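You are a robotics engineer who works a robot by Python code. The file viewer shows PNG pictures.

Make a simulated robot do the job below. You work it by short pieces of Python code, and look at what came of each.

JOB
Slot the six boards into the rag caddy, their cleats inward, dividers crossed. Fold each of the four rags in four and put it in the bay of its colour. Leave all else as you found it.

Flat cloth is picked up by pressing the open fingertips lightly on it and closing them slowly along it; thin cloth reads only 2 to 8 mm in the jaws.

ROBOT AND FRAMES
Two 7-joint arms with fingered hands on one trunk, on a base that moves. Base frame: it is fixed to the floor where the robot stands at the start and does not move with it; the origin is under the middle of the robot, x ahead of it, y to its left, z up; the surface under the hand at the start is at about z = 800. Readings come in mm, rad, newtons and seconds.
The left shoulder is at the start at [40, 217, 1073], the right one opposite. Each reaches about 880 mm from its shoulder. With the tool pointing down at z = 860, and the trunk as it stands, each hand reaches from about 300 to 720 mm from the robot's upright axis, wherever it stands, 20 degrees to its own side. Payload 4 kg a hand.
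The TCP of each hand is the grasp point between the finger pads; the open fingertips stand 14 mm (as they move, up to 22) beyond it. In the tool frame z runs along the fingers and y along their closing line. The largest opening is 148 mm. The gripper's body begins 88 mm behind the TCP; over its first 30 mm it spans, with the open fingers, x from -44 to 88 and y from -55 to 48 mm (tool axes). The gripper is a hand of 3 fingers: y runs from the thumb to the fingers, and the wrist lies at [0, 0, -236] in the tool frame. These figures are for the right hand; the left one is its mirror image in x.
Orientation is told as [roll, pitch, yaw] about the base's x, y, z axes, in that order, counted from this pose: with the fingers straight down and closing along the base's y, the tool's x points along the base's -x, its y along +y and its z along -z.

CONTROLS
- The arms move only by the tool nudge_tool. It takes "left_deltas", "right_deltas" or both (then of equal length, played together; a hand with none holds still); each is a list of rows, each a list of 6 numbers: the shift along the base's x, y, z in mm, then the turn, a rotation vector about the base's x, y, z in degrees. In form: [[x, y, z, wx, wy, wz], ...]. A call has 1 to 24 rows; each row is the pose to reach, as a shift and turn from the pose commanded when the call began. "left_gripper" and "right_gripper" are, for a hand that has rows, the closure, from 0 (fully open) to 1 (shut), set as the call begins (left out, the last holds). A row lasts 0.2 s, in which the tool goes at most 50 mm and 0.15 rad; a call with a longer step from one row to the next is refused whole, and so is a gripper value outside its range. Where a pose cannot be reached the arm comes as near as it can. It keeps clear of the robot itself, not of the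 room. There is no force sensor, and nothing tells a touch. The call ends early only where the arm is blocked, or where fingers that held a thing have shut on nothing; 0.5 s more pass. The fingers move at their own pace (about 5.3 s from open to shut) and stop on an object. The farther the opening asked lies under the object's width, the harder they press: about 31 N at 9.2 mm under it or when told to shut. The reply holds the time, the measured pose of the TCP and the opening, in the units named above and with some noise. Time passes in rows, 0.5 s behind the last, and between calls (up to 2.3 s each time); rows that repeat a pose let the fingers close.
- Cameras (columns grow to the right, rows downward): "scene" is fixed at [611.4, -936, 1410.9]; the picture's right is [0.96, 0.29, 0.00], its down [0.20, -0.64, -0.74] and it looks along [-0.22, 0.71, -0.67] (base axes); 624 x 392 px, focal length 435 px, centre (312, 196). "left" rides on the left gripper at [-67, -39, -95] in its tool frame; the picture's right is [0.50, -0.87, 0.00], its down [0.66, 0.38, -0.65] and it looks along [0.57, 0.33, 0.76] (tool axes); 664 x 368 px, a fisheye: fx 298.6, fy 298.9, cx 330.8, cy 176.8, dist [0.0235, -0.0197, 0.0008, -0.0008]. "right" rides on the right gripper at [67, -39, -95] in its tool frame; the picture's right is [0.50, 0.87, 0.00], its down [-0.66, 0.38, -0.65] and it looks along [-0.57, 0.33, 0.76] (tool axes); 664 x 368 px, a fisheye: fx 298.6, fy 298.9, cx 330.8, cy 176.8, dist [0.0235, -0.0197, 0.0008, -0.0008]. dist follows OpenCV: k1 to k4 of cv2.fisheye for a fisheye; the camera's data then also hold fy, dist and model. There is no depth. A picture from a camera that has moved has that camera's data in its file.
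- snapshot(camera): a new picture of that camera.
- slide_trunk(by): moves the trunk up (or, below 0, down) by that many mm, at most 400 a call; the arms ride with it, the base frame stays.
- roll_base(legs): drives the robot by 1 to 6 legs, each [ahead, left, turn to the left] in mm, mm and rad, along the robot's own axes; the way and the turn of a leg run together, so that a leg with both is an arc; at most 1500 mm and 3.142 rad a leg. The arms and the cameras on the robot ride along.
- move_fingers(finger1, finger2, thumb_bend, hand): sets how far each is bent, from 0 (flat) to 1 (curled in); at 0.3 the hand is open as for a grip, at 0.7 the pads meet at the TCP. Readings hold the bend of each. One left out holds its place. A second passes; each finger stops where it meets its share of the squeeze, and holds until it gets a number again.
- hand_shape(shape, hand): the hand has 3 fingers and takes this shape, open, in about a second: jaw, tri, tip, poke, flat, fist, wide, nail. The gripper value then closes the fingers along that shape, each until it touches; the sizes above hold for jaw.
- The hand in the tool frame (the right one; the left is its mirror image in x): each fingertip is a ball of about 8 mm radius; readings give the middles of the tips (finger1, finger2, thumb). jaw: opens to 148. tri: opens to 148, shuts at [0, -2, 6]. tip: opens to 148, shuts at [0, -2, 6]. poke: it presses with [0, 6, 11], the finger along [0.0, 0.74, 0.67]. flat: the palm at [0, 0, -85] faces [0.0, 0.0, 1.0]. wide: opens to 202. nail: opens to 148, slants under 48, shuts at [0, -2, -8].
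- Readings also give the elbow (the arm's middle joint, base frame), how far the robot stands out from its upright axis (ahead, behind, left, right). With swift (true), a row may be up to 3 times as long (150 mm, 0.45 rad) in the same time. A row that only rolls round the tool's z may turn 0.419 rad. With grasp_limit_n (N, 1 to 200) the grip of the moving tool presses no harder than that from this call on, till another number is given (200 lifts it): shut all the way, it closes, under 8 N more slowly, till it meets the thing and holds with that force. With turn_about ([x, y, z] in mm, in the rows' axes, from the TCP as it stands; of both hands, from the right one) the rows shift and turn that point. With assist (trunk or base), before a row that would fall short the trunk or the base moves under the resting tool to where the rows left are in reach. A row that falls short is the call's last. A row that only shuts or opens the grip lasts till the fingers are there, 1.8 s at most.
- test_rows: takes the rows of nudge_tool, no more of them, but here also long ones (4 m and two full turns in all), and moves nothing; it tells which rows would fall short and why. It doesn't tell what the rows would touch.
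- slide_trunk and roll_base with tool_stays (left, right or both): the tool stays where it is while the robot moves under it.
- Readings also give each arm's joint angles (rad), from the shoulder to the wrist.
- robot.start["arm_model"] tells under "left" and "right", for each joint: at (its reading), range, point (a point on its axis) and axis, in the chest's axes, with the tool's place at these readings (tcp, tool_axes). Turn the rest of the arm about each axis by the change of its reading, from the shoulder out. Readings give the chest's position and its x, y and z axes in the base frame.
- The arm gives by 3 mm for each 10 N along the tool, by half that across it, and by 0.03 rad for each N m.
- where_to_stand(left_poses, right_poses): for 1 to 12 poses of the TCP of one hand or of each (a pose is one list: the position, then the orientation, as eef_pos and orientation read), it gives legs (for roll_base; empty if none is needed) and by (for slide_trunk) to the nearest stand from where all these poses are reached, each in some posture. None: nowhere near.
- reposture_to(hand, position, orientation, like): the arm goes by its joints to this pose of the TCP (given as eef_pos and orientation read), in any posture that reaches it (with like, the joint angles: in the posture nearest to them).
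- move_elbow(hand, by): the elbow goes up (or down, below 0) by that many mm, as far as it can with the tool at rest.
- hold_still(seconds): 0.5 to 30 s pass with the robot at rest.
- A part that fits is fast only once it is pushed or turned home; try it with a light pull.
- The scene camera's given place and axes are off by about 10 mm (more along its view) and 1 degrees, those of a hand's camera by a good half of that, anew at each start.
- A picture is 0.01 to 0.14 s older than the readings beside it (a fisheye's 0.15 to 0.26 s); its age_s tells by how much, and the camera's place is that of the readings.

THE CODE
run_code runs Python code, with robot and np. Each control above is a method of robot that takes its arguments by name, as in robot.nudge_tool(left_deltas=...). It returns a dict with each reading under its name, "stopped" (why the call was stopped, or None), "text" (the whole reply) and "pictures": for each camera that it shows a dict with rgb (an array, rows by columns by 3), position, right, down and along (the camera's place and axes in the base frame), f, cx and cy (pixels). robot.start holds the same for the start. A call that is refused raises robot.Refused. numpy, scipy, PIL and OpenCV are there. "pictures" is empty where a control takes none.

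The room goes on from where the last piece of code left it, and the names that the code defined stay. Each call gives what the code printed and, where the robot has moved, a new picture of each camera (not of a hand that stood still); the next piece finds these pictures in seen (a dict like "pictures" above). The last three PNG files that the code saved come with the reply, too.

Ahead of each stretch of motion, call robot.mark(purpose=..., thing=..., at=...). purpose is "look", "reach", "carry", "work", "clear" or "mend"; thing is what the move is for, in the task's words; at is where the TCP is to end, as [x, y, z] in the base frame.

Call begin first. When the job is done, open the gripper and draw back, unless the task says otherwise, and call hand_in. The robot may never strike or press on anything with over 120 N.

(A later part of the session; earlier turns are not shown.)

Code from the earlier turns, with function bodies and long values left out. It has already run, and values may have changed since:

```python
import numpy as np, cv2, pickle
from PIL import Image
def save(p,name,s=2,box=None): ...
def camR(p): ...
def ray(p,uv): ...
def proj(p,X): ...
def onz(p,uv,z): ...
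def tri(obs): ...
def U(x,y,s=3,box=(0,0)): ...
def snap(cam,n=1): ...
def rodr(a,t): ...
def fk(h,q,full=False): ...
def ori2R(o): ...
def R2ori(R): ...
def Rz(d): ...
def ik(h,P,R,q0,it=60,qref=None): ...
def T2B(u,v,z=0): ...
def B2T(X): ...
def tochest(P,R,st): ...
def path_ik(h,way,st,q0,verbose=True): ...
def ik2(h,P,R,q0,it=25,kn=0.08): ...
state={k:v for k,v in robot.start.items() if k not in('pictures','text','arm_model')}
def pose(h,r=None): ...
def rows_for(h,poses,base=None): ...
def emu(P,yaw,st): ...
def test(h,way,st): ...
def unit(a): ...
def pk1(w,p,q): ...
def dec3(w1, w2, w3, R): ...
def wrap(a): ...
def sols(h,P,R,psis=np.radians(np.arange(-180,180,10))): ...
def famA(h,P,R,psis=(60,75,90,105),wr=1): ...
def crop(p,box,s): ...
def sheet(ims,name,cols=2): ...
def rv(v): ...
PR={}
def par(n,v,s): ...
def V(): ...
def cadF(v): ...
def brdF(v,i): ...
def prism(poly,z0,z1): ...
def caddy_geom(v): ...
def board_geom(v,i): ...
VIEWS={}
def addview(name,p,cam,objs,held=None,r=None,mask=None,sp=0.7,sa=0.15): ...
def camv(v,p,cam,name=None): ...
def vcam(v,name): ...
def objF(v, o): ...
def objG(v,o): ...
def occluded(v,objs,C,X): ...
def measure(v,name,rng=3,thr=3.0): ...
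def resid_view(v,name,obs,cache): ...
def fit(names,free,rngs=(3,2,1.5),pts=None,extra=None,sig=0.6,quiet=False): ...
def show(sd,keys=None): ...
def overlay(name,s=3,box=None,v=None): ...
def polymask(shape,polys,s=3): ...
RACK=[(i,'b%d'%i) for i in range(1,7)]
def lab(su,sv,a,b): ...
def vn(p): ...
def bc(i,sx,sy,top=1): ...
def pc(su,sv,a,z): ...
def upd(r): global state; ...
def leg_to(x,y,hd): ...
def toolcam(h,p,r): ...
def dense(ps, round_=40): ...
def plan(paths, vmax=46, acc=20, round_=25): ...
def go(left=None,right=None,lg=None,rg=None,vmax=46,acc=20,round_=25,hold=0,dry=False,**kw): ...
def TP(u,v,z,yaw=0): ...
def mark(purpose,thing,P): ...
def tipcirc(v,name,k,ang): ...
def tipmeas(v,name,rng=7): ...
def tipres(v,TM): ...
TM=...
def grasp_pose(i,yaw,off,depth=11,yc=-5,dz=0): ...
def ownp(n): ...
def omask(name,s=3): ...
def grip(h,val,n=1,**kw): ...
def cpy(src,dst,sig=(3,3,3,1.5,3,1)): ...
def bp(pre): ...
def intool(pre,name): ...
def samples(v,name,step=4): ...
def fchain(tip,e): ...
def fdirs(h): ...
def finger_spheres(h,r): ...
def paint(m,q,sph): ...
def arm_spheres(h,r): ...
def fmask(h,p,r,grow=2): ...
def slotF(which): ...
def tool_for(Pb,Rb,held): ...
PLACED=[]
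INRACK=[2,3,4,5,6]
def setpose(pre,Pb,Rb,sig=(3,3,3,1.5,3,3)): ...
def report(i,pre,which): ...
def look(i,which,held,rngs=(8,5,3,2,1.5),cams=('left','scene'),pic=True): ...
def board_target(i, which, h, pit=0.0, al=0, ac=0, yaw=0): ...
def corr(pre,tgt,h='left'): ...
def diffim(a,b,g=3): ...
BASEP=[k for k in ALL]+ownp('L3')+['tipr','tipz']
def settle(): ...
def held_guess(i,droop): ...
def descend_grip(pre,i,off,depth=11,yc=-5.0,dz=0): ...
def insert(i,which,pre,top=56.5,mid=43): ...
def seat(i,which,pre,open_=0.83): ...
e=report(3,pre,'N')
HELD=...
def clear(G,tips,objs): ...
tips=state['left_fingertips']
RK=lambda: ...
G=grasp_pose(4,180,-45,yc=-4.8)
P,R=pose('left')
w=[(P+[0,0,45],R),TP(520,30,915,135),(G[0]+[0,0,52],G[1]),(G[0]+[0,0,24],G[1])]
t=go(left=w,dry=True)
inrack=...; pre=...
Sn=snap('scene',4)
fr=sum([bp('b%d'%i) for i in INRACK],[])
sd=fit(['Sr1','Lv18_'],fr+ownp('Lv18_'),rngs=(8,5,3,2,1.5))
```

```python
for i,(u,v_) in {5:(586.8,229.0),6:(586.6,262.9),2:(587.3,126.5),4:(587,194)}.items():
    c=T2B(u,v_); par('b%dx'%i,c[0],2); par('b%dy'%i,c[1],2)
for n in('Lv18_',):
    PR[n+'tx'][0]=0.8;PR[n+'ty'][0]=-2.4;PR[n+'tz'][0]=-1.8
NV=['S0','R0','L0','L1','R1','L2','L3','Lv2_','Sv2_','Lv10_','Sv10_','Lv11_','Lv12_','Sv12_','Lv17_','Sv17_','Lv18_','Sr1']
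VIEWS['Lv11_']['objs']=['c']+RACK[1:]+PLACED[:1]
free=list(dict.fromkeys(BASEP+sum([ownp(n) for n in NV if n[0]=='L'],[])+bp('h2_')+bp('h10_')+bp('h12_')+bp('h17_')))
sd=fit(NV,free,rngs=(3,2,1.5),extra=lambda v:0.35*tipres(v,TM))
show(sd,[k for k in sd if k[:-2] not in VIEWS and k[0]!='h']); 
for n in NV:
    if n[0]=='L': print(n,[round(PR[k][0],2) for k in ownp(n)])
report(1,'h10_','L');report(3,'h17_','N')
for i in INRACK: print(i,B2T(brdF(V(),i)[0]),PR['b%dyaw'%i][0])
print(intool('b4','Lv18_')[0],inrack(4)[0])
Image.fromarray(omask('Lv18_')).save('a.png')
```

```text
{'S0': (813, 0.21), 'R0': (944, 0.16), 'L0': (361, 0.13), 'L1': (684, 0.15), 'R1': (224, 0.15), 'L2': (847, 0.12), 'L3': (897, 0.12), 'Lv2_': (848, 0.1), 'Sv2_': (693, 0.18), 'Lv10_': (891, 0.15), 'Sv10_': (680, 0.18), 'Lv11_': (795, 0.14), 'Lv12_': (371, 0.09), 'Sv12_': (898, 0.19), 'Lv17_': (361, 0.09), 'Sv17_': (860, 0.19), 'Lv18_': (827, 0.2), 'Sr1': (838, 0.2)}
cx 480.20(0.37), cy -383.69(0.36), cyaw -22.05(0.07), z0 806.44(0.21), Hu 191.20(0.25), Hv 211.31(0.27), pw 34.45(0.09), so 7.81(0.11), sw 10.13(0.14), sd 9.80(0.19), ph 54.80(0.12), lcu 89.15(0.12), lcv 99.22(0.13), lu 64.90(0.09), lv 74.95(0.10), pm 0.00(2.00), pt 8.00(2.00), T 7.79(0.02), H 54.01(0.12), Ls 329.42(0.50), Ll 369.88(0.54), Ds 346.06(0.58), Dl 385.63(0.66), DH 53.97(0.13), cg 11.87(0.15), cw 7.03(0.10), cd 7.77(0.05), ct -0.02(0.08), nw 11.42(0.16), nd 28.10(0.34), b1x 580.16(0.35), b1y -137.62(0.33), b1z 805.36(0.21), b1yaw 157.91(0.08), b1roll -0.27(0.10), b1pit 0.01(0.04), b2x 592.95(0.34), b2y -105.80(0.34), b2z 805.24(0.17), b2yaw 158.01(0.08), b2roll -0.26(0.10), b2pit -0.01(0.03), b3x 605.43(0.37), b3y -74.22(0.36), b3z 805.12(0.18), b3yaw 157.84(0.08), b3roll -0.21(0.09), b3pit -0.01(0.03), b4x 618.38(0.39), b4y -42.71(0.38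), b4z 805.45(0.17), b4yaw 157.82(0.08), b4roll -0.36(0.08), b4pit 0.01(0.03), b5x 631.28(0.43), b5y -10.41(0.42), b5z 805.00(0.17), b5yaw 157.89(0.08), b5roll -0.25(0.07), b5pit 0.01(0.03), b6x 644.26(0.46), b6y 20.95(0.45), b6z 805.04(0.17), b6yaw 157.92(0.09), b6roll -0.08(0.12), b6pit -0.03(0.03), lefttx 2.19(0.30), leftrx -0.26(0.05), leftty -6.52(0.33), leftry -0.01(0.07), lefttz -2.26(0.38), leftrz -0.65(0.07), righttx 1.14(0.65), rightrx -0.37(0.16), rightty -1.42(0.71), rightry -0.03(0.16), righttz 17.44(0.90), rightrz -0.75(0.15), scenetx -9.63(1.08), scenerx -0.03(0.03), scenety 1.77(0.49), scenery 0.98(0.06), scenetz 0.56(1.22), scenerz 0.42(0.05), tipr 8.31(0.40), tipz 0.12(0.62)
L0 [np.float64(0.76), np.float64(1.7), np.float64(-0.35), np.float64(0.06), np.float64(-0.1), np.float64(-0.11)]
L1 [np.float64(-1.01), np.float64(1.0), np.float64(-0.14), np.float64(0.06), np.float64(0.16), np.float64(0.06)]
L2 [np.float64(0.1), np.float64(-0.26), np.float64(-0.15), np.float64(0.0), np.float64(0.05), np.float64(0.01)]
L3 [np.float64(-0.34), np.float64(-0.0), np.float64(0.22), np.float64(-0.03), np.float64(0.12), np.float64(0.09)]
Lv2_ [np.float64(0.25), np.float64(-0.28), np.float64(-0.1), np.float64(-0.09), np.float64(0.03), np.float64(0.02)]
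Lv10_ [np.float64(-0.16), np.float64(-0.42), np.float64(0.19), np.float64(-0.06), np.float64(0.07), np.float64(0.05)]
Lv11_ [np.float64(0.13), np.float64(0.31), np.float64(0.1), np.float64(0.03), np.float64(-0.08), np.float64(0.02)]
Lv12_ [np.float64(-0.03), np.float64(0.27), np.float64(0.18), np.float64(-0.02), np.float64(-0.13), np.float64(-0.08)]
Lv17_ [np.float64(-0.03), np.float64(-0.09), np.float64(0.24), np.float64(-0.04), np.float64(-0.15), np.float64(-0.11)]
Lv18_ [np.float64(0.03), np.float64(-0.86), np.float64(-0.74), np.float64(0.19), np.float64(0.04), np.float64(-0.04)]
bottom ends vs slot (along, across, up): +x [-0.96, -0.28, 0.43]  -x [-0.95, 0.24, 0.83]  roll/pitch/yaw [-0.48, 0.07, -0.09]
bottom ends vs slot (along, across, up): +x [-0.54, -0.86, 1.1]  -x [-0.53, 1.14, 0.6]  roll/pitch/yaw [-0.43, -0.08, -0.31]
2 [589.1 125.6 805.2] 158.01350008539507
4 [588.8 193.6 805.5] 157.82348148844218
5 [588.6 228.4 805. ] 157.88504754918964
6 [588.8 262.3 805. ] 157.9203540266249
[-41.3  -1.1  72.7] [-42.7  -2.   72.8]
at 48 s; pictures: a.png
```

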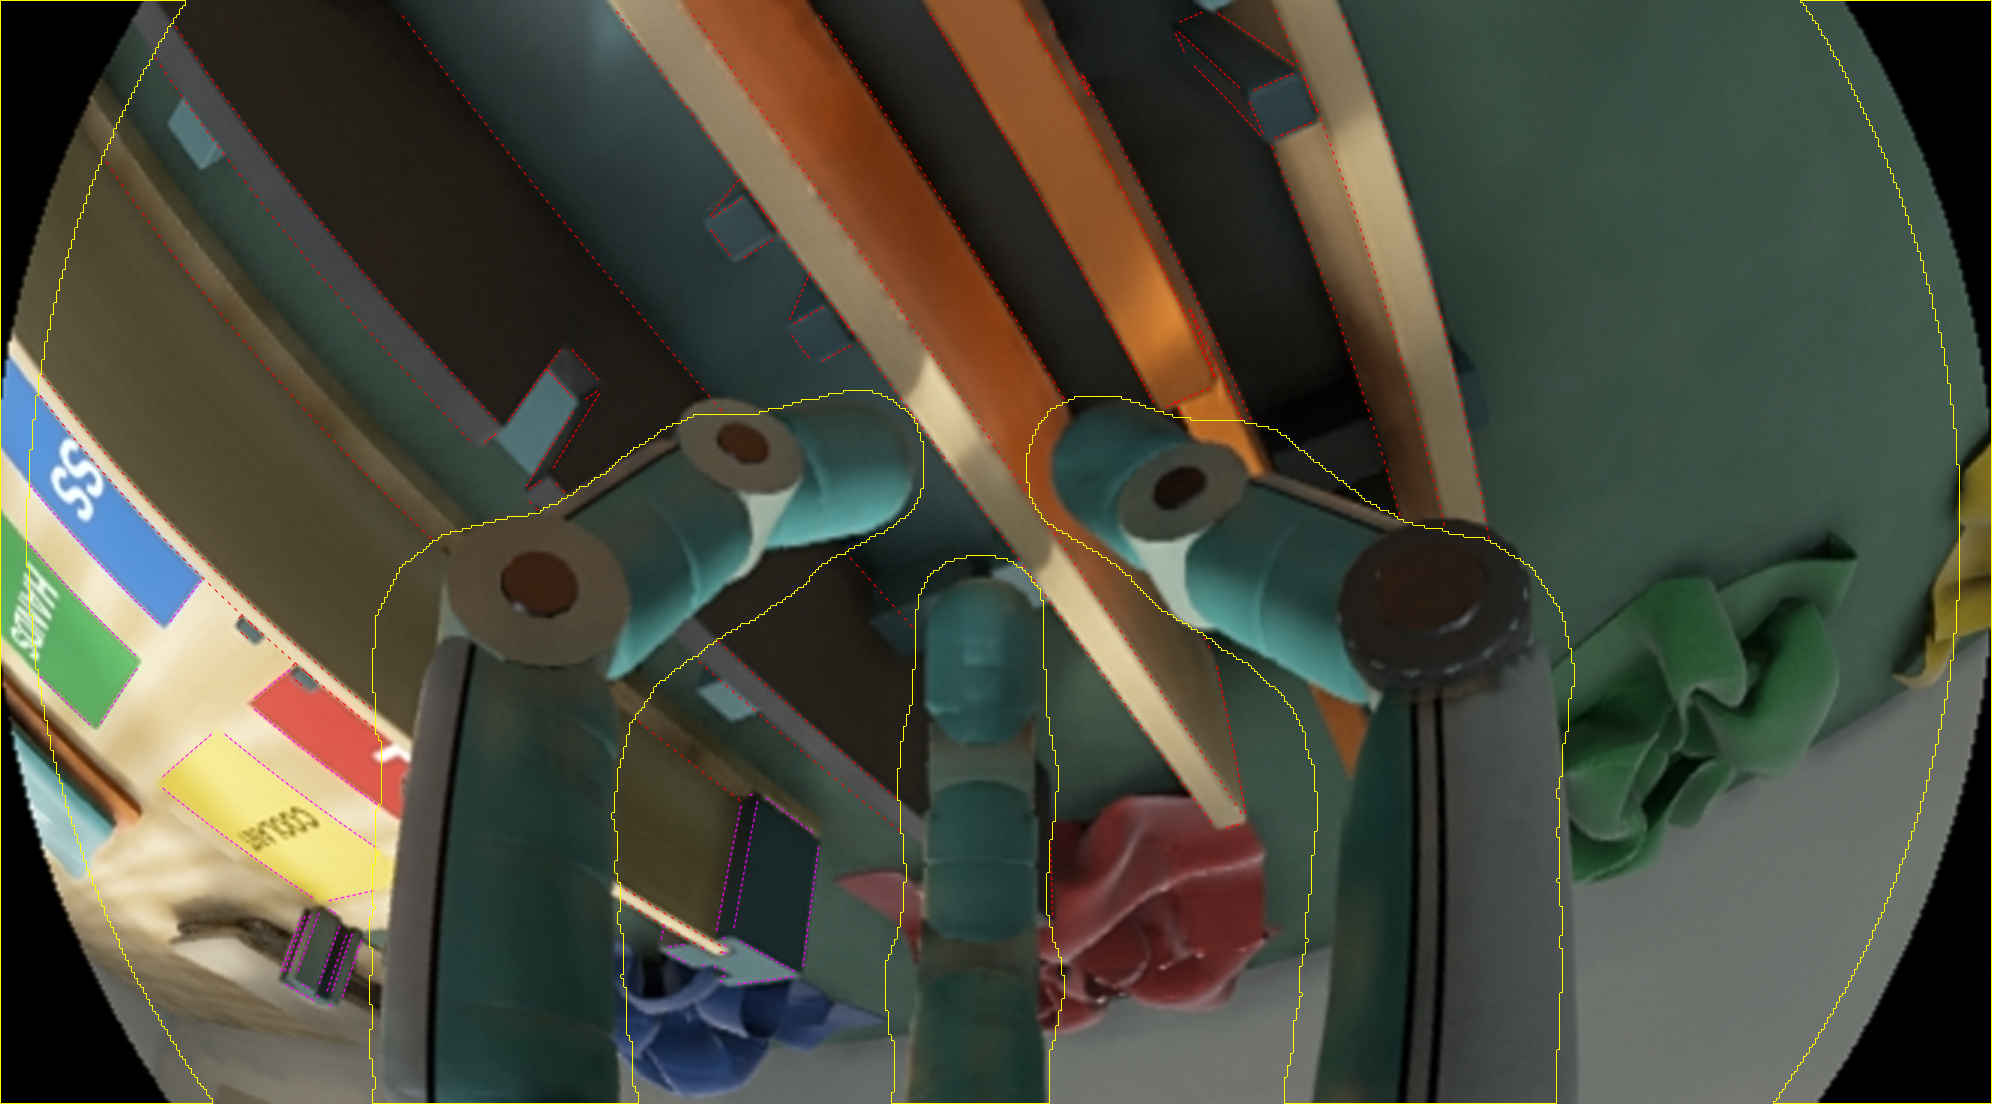

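```python
G=grasp_pose(4,180,-45,depth=8.5,yc=-5.2); print(clear(G,tips,RK()))
def descend_grip(pre,name,i,off,depth=8.5,yc=-5.2,dz=0):
    hp,hR,_=intool(pre,name); top=(PR['DH'][0] if i in(2,5) else PR['H'][0])+dz
    X=hp+hR@[0,0,top-depth]; P,R=pose('left'); d=X-[off,yc,6]; T=P+R@d
    go(left=[(np.r_[T[:2],T[2]+15],G[1]),(T,G[1])],acc=7,round_=3); grip('left',1.0)
    Pb,Rb=objF(V(),(0,pre)); 
    return np.array([off,-3.0,top-depth+5.5]),hR
def drooped(held,deg):
    D=rv([0,-deg,0]); c=np.array([0,0,5.]); return c+D@(held[0]-c),D@held[1]
HELD=drooped(descend_grip('b4','Lv18_',4,-45),-2.5); INRACK.remove(4)
P,R=pose('left'); SL=slotF('R'); tg=tool_for(*board_target(4,'R',68,0.5),HELD)
mark('carry','third wall board',tool_for(*SL,HELD)[0])
w=[(P+[0,0,50],R),(P+[0,0,100],R),TP(600,-60,957,95),TP(555,-330,950,10),(tg[0]+[0,0,16],tg[1]),tg]
t=go(left=w,dry=True)
if 'every row' in t:
    r=go(left=w,vmax=44,acc=11,round_=25); settle()
    pre,HELD,nm=look(4,'R',HELD,rngs=(12,8,5,3,2,1.5))
```

```text
{2: [34.6, 34.5, 69.1], 4: [2.3, 2.3, 1.3], 5: [37.2, 37.2, 0.5], 6: [65.1, 71.4, 29.3]}
left rows 3 T [635.3 187.4 857. ] err [ 0.2 -0.1 -0. ] [-0.15, -0.06, 0.26] gap 25.0 q [1.49, 1.16, -1.39, 1.63, -2.3, 2.07, 1.52]
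gap 9.6 [[-6.8, 4.1, 2.7], [4.3, 3.8, 3.9], [0.4, -12.9, 4.8]] [635.2 187.4 856.5]
27 rows; every row is in reach
left fingertips at the last pose, as now bent (base frame): [[372.0, -548.0, 925.0], [363.0, -544.0, 923.0], [360.0, -561.0, 922.0]]
left rows 30 T [ 545.1 -371.8  927.4] err [-0.3 -1.7  0.3] [-0.22, -0.16, -0.15] gap 9.6 q [1.81, -0.12, -1.61, 1.27, -1.99, 1.91, -0.62]
{'Lv19_': (782, 0.25), 'Sv19_': (833, 0.18)}
h19_x 405.25(0.19), h19_y -573.70(0.24), h19_z 877.55(0.39), h19_yaw -22.92(0.06), h19_roll 0.25(0.10), h19_pit -0.24(0.15), Lv19_tx 0.62(0.16), Lv19_ty -0.71(0.21), Lv19_tz -0.68(0.20), Lv19_rx -0.06(0.04), Lv19_ry 0.12(0.03), Lv19_rz -0.02(0.02)
in tool [-44.14, -5.46, 52.14] [-179.58, -2.19, -178.88] tips [[-6.8, 4.1, 2.7], [4.3, 3.8, 3.9], [0.4, -12.9, 4.8]]
bottom ends vs slot (along, across, up): +x [1.85, -8.3, 71.82]  -x [1.89, -3.32, 70.41]  roll/pitch/yaw [0.25, -0.24, -0.87]
at 59 s; pictures: scene, left, a.png, b.png
```

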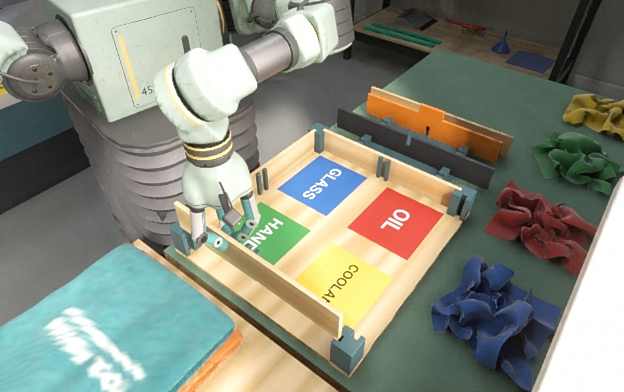

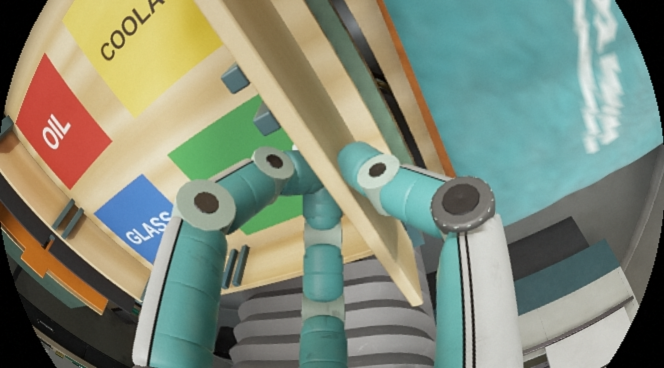

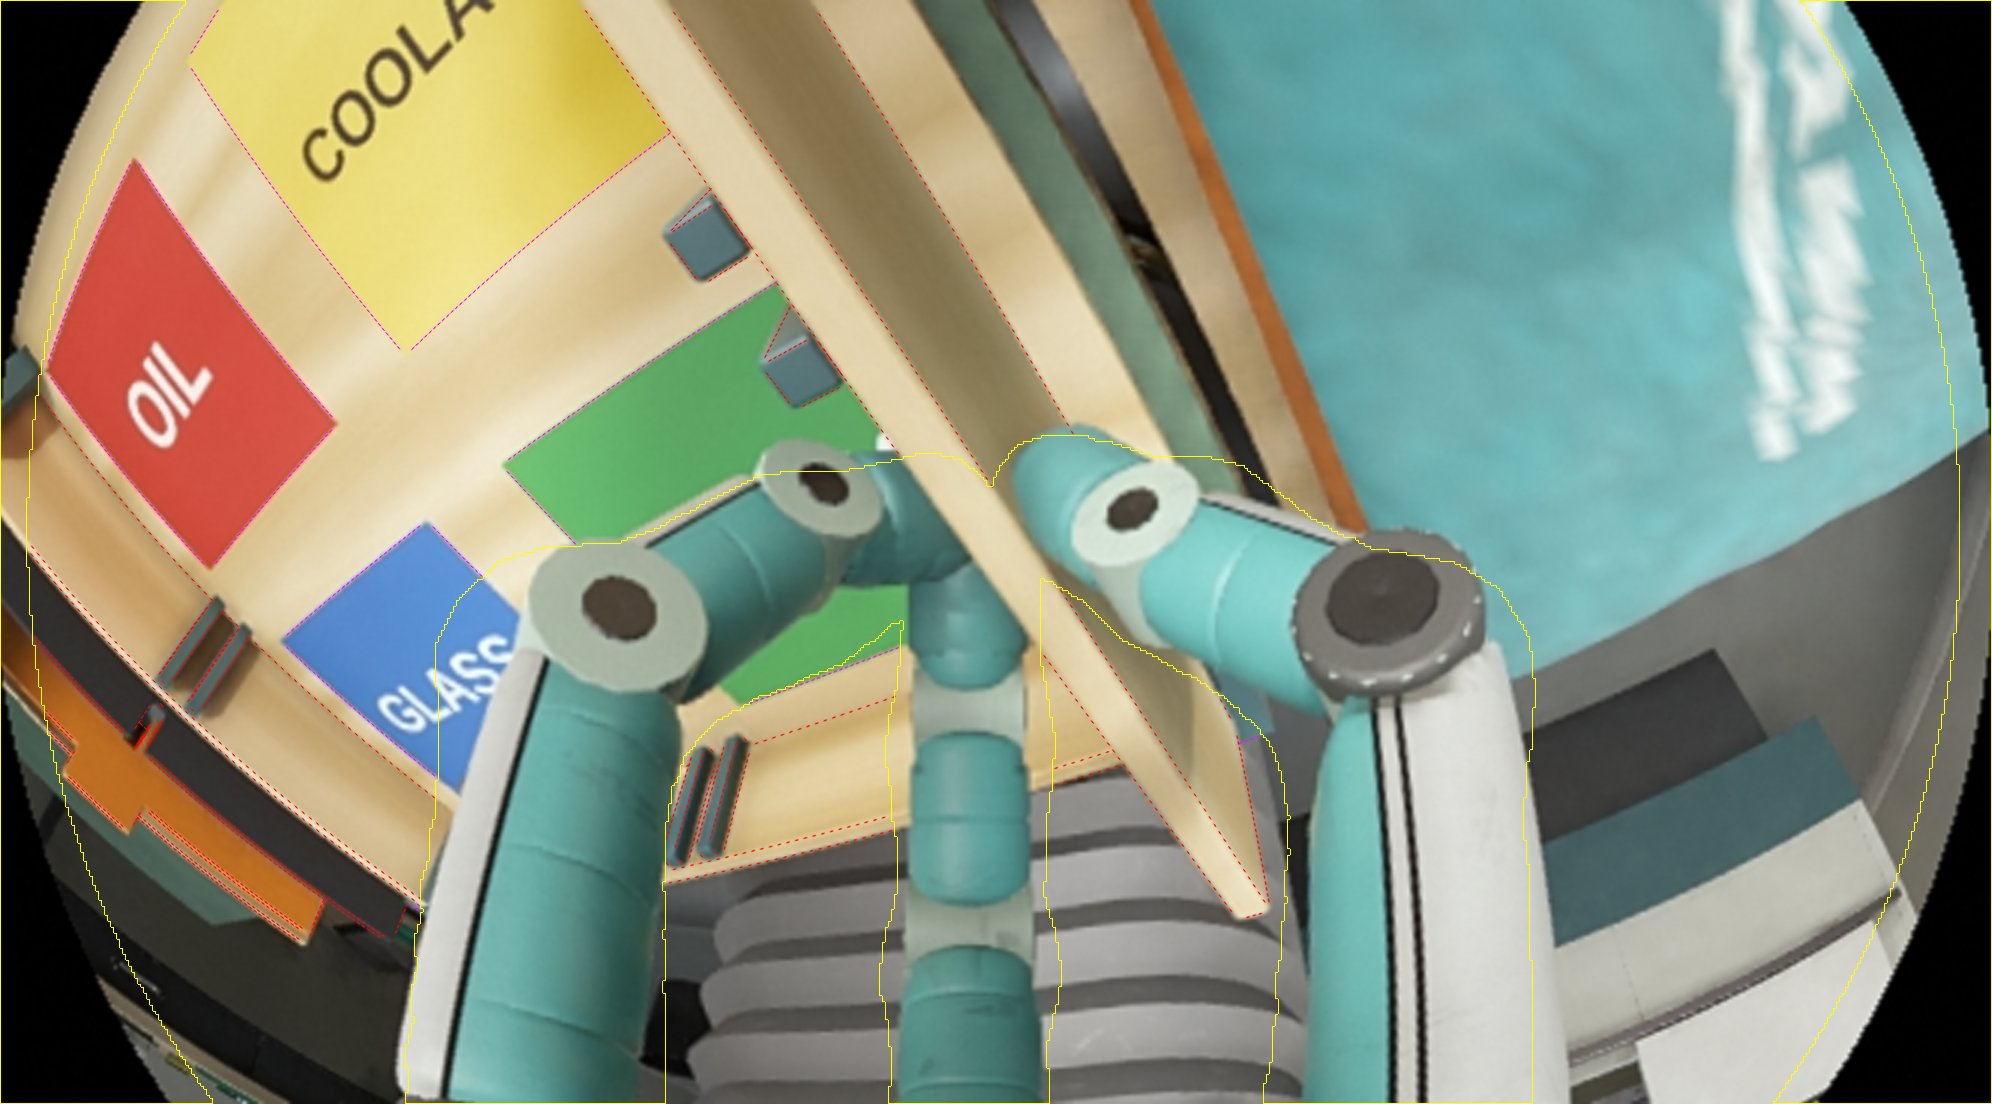

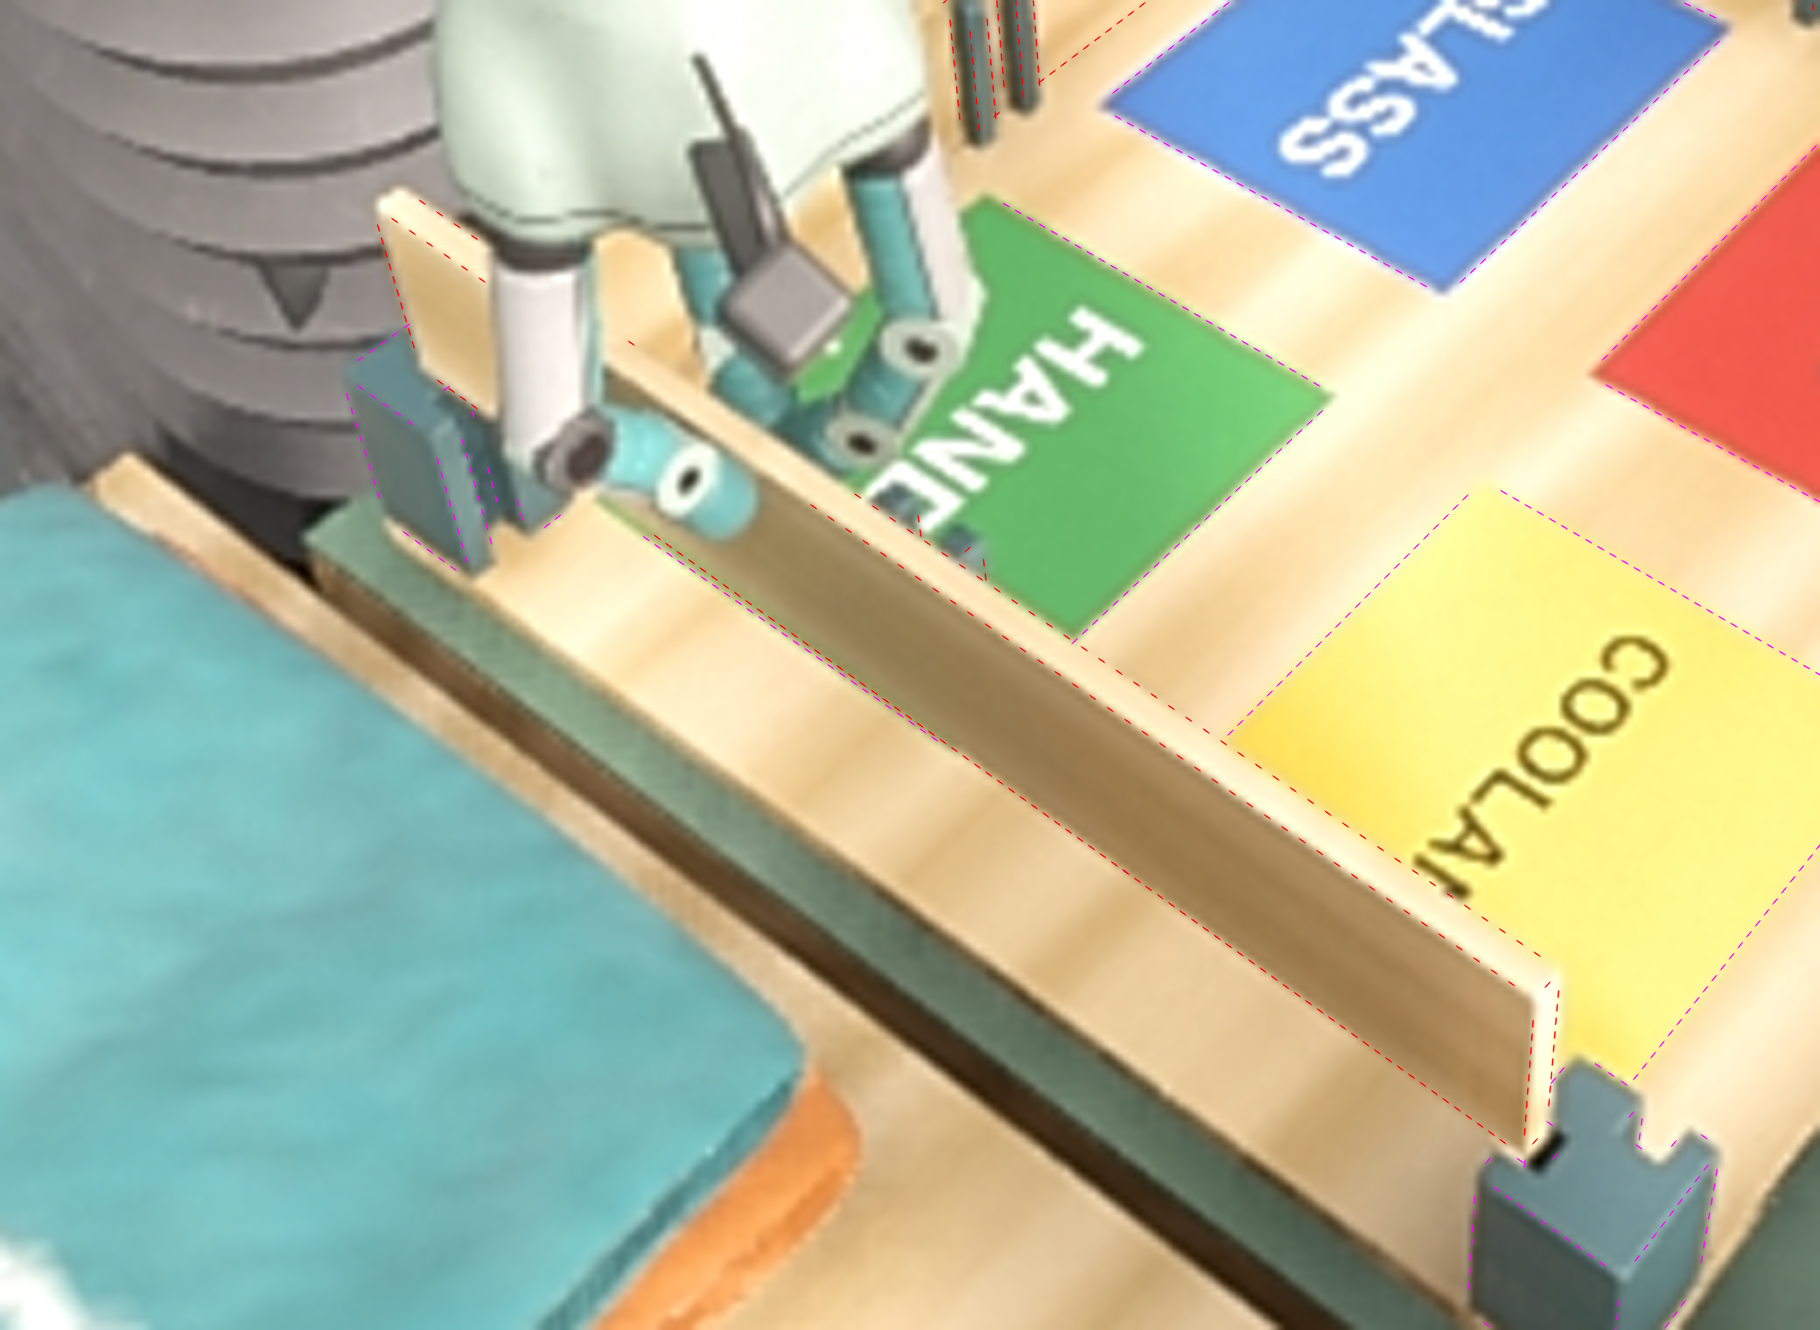

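```python
r=go(left=[corr(pre,board_target(4,'R',58,0.5))],acc=6); settle()
pre,HELD,nm=look(4,'R',HELD,rngs=(4,3,2,1.5),pic=False)
e=report(4,pre,'R')
if abs(e[:,:2]).max()<2.2:
    mark('work','third wall board into its slots',corr(pre,board_target(4,'R',0,0))[0])
    insert(4,'R',pre,mid=45); pre,HELD,nm=look(4,'R',HELD,rngs=(6,4,3,2,1.5),pic=False)
```

```text
left rows 3 T [ 544.1 -365.6  916.2] err [ 0.8  0.8 -0.3] [0.03, 0.05, -0.19] gap 9.6 q [1.78, -0.09, -1.61, 1.31, -2.0, 1.9, -0.59]
{'Lv20_': (755, 0.25), 'Sv20_': (847, 0.18)}
h20_x 406.60(0.19), h20_y -566.92(0.25), h20_z 865.35(0.42), h20_yaw -22.23(0.06), h20_roll -0.01(0.10), h20_pit 0.60(0.15), Lv20_tx 0.39(0.18), Lv20_ty -1.07(0.21), Lv20_tz -0.40(0.20), Lv20_rx -0.07(0.04), Lv20_ry 0.14(0.03), Lv20_rz -0.04(0.02)
in tool [-44.05, -5.48, 51.99] [-179.61, -2.22, -178.86] tips [[-6.8, 4.1, 2.7], [4.3, 3.8, 3.9], [0.4, -12.9, 4.8]]
bottom ends vs slot (along, across, up): +x [0.57, 0.46, 57.18]  -x [0.59, 1.5, 60.64]  roll/pitch/yaw [-0.01, 0.6, -0.18]
bottom ends vs slot (along, across, up): +x [0.57, 0.46, 57.18]  -x [0.59, 1.5, 60.64]  roll/pitch/yaw [-0.01, 0.6, -0.18]
left rows 5 T [ 543.2 -367.4  902.7] err [-0.4 -0.5 -0.3] [0.25, 0.35, 0.34] gap 9.6 q [1.76, -0.1, -1.62, 1.31, -2.0, 1.88, -0.57]
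{'Lv21_': (757, 0.26), 'Sv21_': (821, 0.18)}
h21_x 405.14(0.18), h21_y -567.52(0.24), h21_z 851.93(0.40), h21_yaw -21.80(0.06), h21_roll 0.12(0.10), h21_pit 0.68(0.14), Lv21_tx 0.47(0.17), Lv21_ty -1.17(0.20), Lv21_tz -0.50(0.18), Lv21_rx -0.07(0.04), Lv21_ry 0.14(0.03), Lv21_rz 0.00(0.02)
in tool [-44.22, -5.41, 51.81] [-179.56, -2.18, -178.81] tips [[-6.8, 4.1, 2.7], [4.3, 3.8, 3.9], [0.4, -12.9, 4.8]]
bottom ends vs slot (along, across, up): +x [-0.56, 0.61, 43.54]  -x [-0.54, -0.87, 47.44]  roll/pitch/yaw [0.12, 0.68, 0.26]
at 62 s; pictures: scene, left
```

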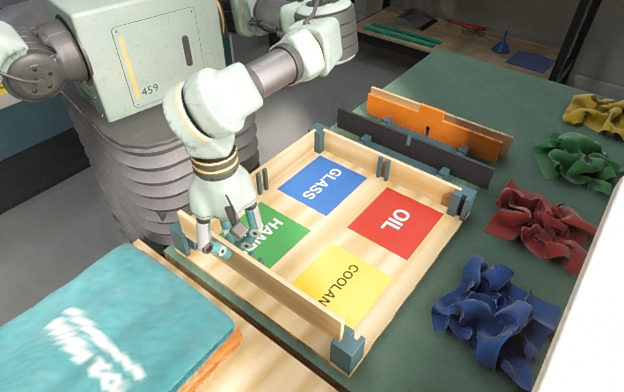

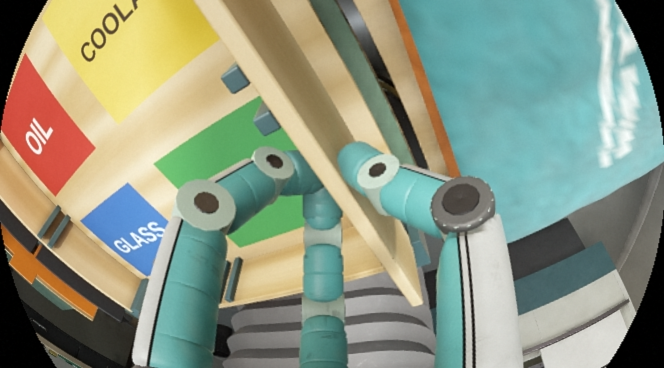

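```python
seat(4,'R',pre); pre,HELD,nm=look(4,'R',HELD,rngs=(6,4,3,2,1.5),pic=False); PLACED.append((4,pre))
tips=state['left_fingertips']; G=grasp_pose(6,0,-45,depth=8.5,yc=-5.2); print(clear(G,tips,RK())); P,R=pose('left')
w=[(P+[0,0,52],R),(G[0]+[0,0,54],G[1]),(G[0]+[0,0,22],G[1])]
t=go(left=w,dry=True)
if 'every row' in t:
    mark('reach','fourth wall board',G[0]); r=go(left=w,vmax=46,acc=14,round_=22); settle()
    pre,H,nm=look(6,None,inrack(6),rngs=(4,3,2,1.5),cams=('left',))
```

```text
left rows 6 T [ 542.8 -366.9  857. ] err [-0.1 -0.1  2.8] [-0.17, -0.5, -0.26] gap 9.6 q [1.68, -0.1, -1.66, 1.35, -2.06, 1.8, -0.5]
{'Lv22_': (787, 0.24), 'Sv22_': (809, 0.18)}
h22_x 405.52(0.18), h22_y -567.67(0.28), h22_z 806.06(0.47), h22_yaw -22.19(0.08), h22_roll 0.20(0.17), h22_pit -0.07(0.19), Lv22_tx 0.44(0.13), Lv22_ty -1.05(0.17), Lv22_tz -0.41(0.11), Lv22_rx -0.07(0.04), Lv22_ry 0.13(0.03), Lv22_rz -0.04(0.02)
in tool [-43.6, -5.19, 52.75] [-179.54, -2.65, -178.91] tips [[-17.3, 10.0, 4.6], [17.6, 9.9, 6.1], [0.7, -19.6, 5.4]]
bottom ends vs slot (along, across, up): +x [-0.14, -0.5, -0.18]  -x [-0.13, 0.26, -0.57]  roll/pitch/yaw [0.2, -0.07, -0.13]
{2: [139.5, 139.5, 89.3], 5: [36.7, 36.5, -0.5], 6: [2.6, 2.5, 1.8]}
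18 rows; every row is in reach
left fingertips at the last pose, as now bent (base frame): [[624.0, 46.0, 874.0], [593.0, 59.0, 873.0], [597.0, 25.0, 873.0]]
left rows 18 T [544.  269.1 878.9] err [0.8 1.5 0.3] [-0.18, 0.32, 0.25] gap 26.2 q [1.99, 1.48, -1.88, 1.84, -2.18, 2.04, -1.71]
{'Lv23_': (383, 0.13)}
h23_x 644.67(0.29), h23_y 20.80(0.27), h23_z 804.98(0.56), h23_yaw 157.78(0.07), h23_roll -0.18(0.17), h23_pit -0.01(0.20), Lv23_tx -0.90(0.13), Lv23_ty 0.44(0.21), Lv23_tz 0.50(0.26), Lv23_rx 0.04(0.09), Lv23_ry -0.01(0.05), Lv23_rz 0.12(0.06)
in tool [-45.55, -6.99, 73.32] [179.45, -0.22, 0.29] tips [[-17.3, 10.0, 4.6], [17.6, 10.6, 6.6], [0.7, -19.6, 5.4]]
at 70 s; pictures: scene, left, a.png
```

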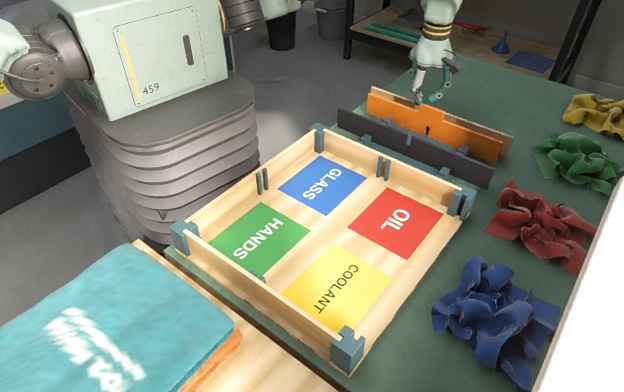

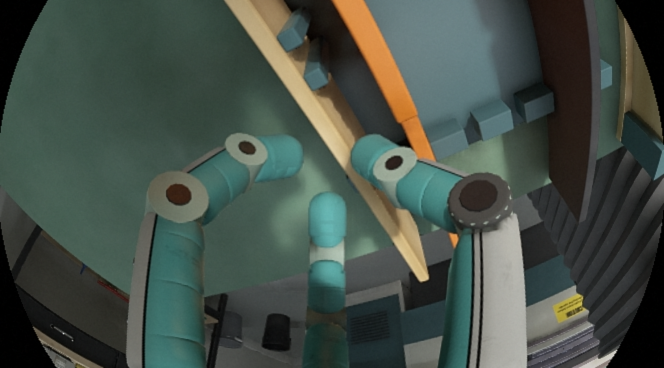

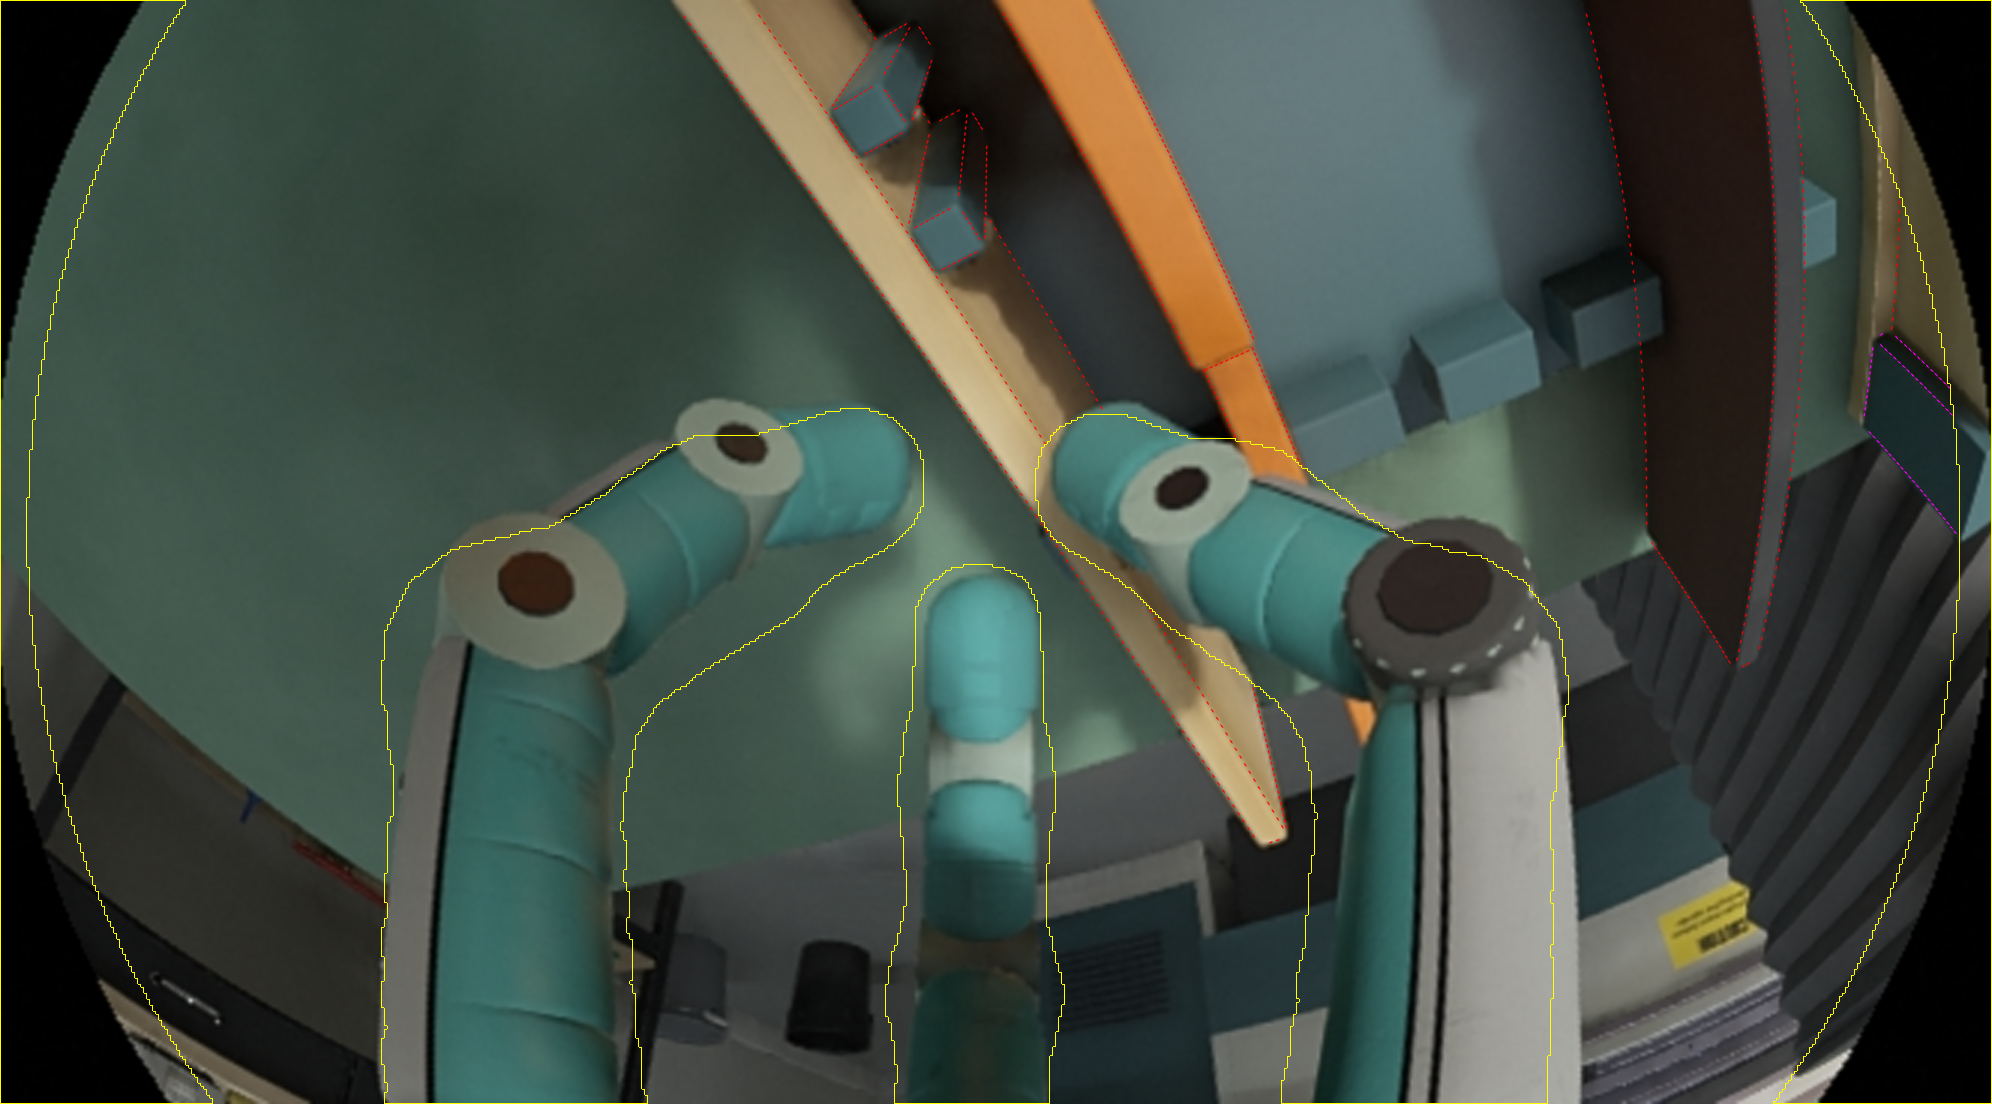

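```python
HELD=drooped(descend_grip(pre,nm[0],6,-45),-2.6); INRACK.remove(6)
P,R=pose('left'); SL=slotF('F'); tg=tool_for(*board_target(6,'F',84,-0.5),HELD)
C=np.r_[np.array(state['chest position'][:2])-4*np.array(state['chest axes'])[:2,0],0]; print(C,B2T(C))
dth=8; pre_t=(C+Rz(dth)@(tg[0]-C),Rz(dth)@tg[1]); print(B2T(pre_t[0]))
mark('carry','fourth wall board',tool_for(*SL,HELD)[0])
w=[(P+[0,0,50],R),(P+[0,0,100],R),(np.r_[(P[:2]*0.4+pre_t[0][:2]*0.6),957],Rz(-50)@R),pre_t]
t=go(left=w,dry=True)
if 'every row' in t:
    r=go(left=w,vmax=44,acc=11,round_=25)
    r=upd(robot.roll_base(legs=[[0,0,float(np.radians(-dth))]])); settle(); print(B2T(state['left_eef_pos']),B2T(tg[0]),state['robot x, y, heading'],state['left_joint angles'])
    pre,HELD,nm=look(6,'F',HELD,rngs=(12,8,5,3,2,1.5))
```

```text
left rows 3 T [543.7 266.  856.9] err [-0.6  0.1  0.1] [-0.04, -0.11, -0.21] gap 26.2 q [1.93, 1.48, -1.9, 1.87, -2.16, 1.94, -1.65]
gap 10.3 [[-4.3, 5.6, 4.3], [6.3, 4.5, 3.4], [0.5, -12.9, 5.2]] [543.7 265.9 856.8]
[  20.3 -190.9    0. ] [  90.8 -169.2    0. ]
[758.8 -35.2 943.6]
14 rows; every row is in reach
left fingertips at the last pose, as now bent (base frame): [[694.0, -324.0, 940.0], [696.0, -314.0, 940.0], [677.0, -316.0, 939.0]]
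left rows 16 T [759.3 -35.3 943.8] err [ 0.4 -0.4  0.2] [-0.08, -0.25, 0.04] gap 10.6 q [1.86, 0.45, -1.84, 0.94, -1.88, 1.93, -2.99]
[ 771.  -129.6  943.4] [ 770.9 -129.4  943.6] [22.3, -188.7, -0.699] [1.861, 0.45, -1.843, 0.939, -1.878, 1.934, -2.99]
{'Lv24_': (669, 0.16), 'Sv24_': (693, 0.19)}
h24_x 643.60(0.16), h24_y -450.86(0.16), h24_z 890.00(0.37), h24_yaw 69.36(0.07), h24_roll 3.18(0.17), h24_pit -0.90(0.15), Lv24_tx -0.62(0.21), Lv24_ty -0.90(0.24), Lv24_tz -0.93(0.22), Lv24_rx 0.06(0.05), Lv24_ry 0.14(0.05), Lv24_rz 0.09(0.03)
in tool [-42.21, -4.44, 54.9] [-177.32, 2.75, -1.09] tips [[-4.3, 5.6, 4.3], [6.3, 4.5, 3.4], [0.5, -12.9, 5.2]]
bottom ends vs slot (along, across, up): +x [-0.98, 6.24, 86.45]  -x [-0.82, -2.9, 80.67]  roll/pitch/yaw [3.18, -0.9, 1.42]
at 79 s; pictures: scene, right, left, a.png, b.png
```

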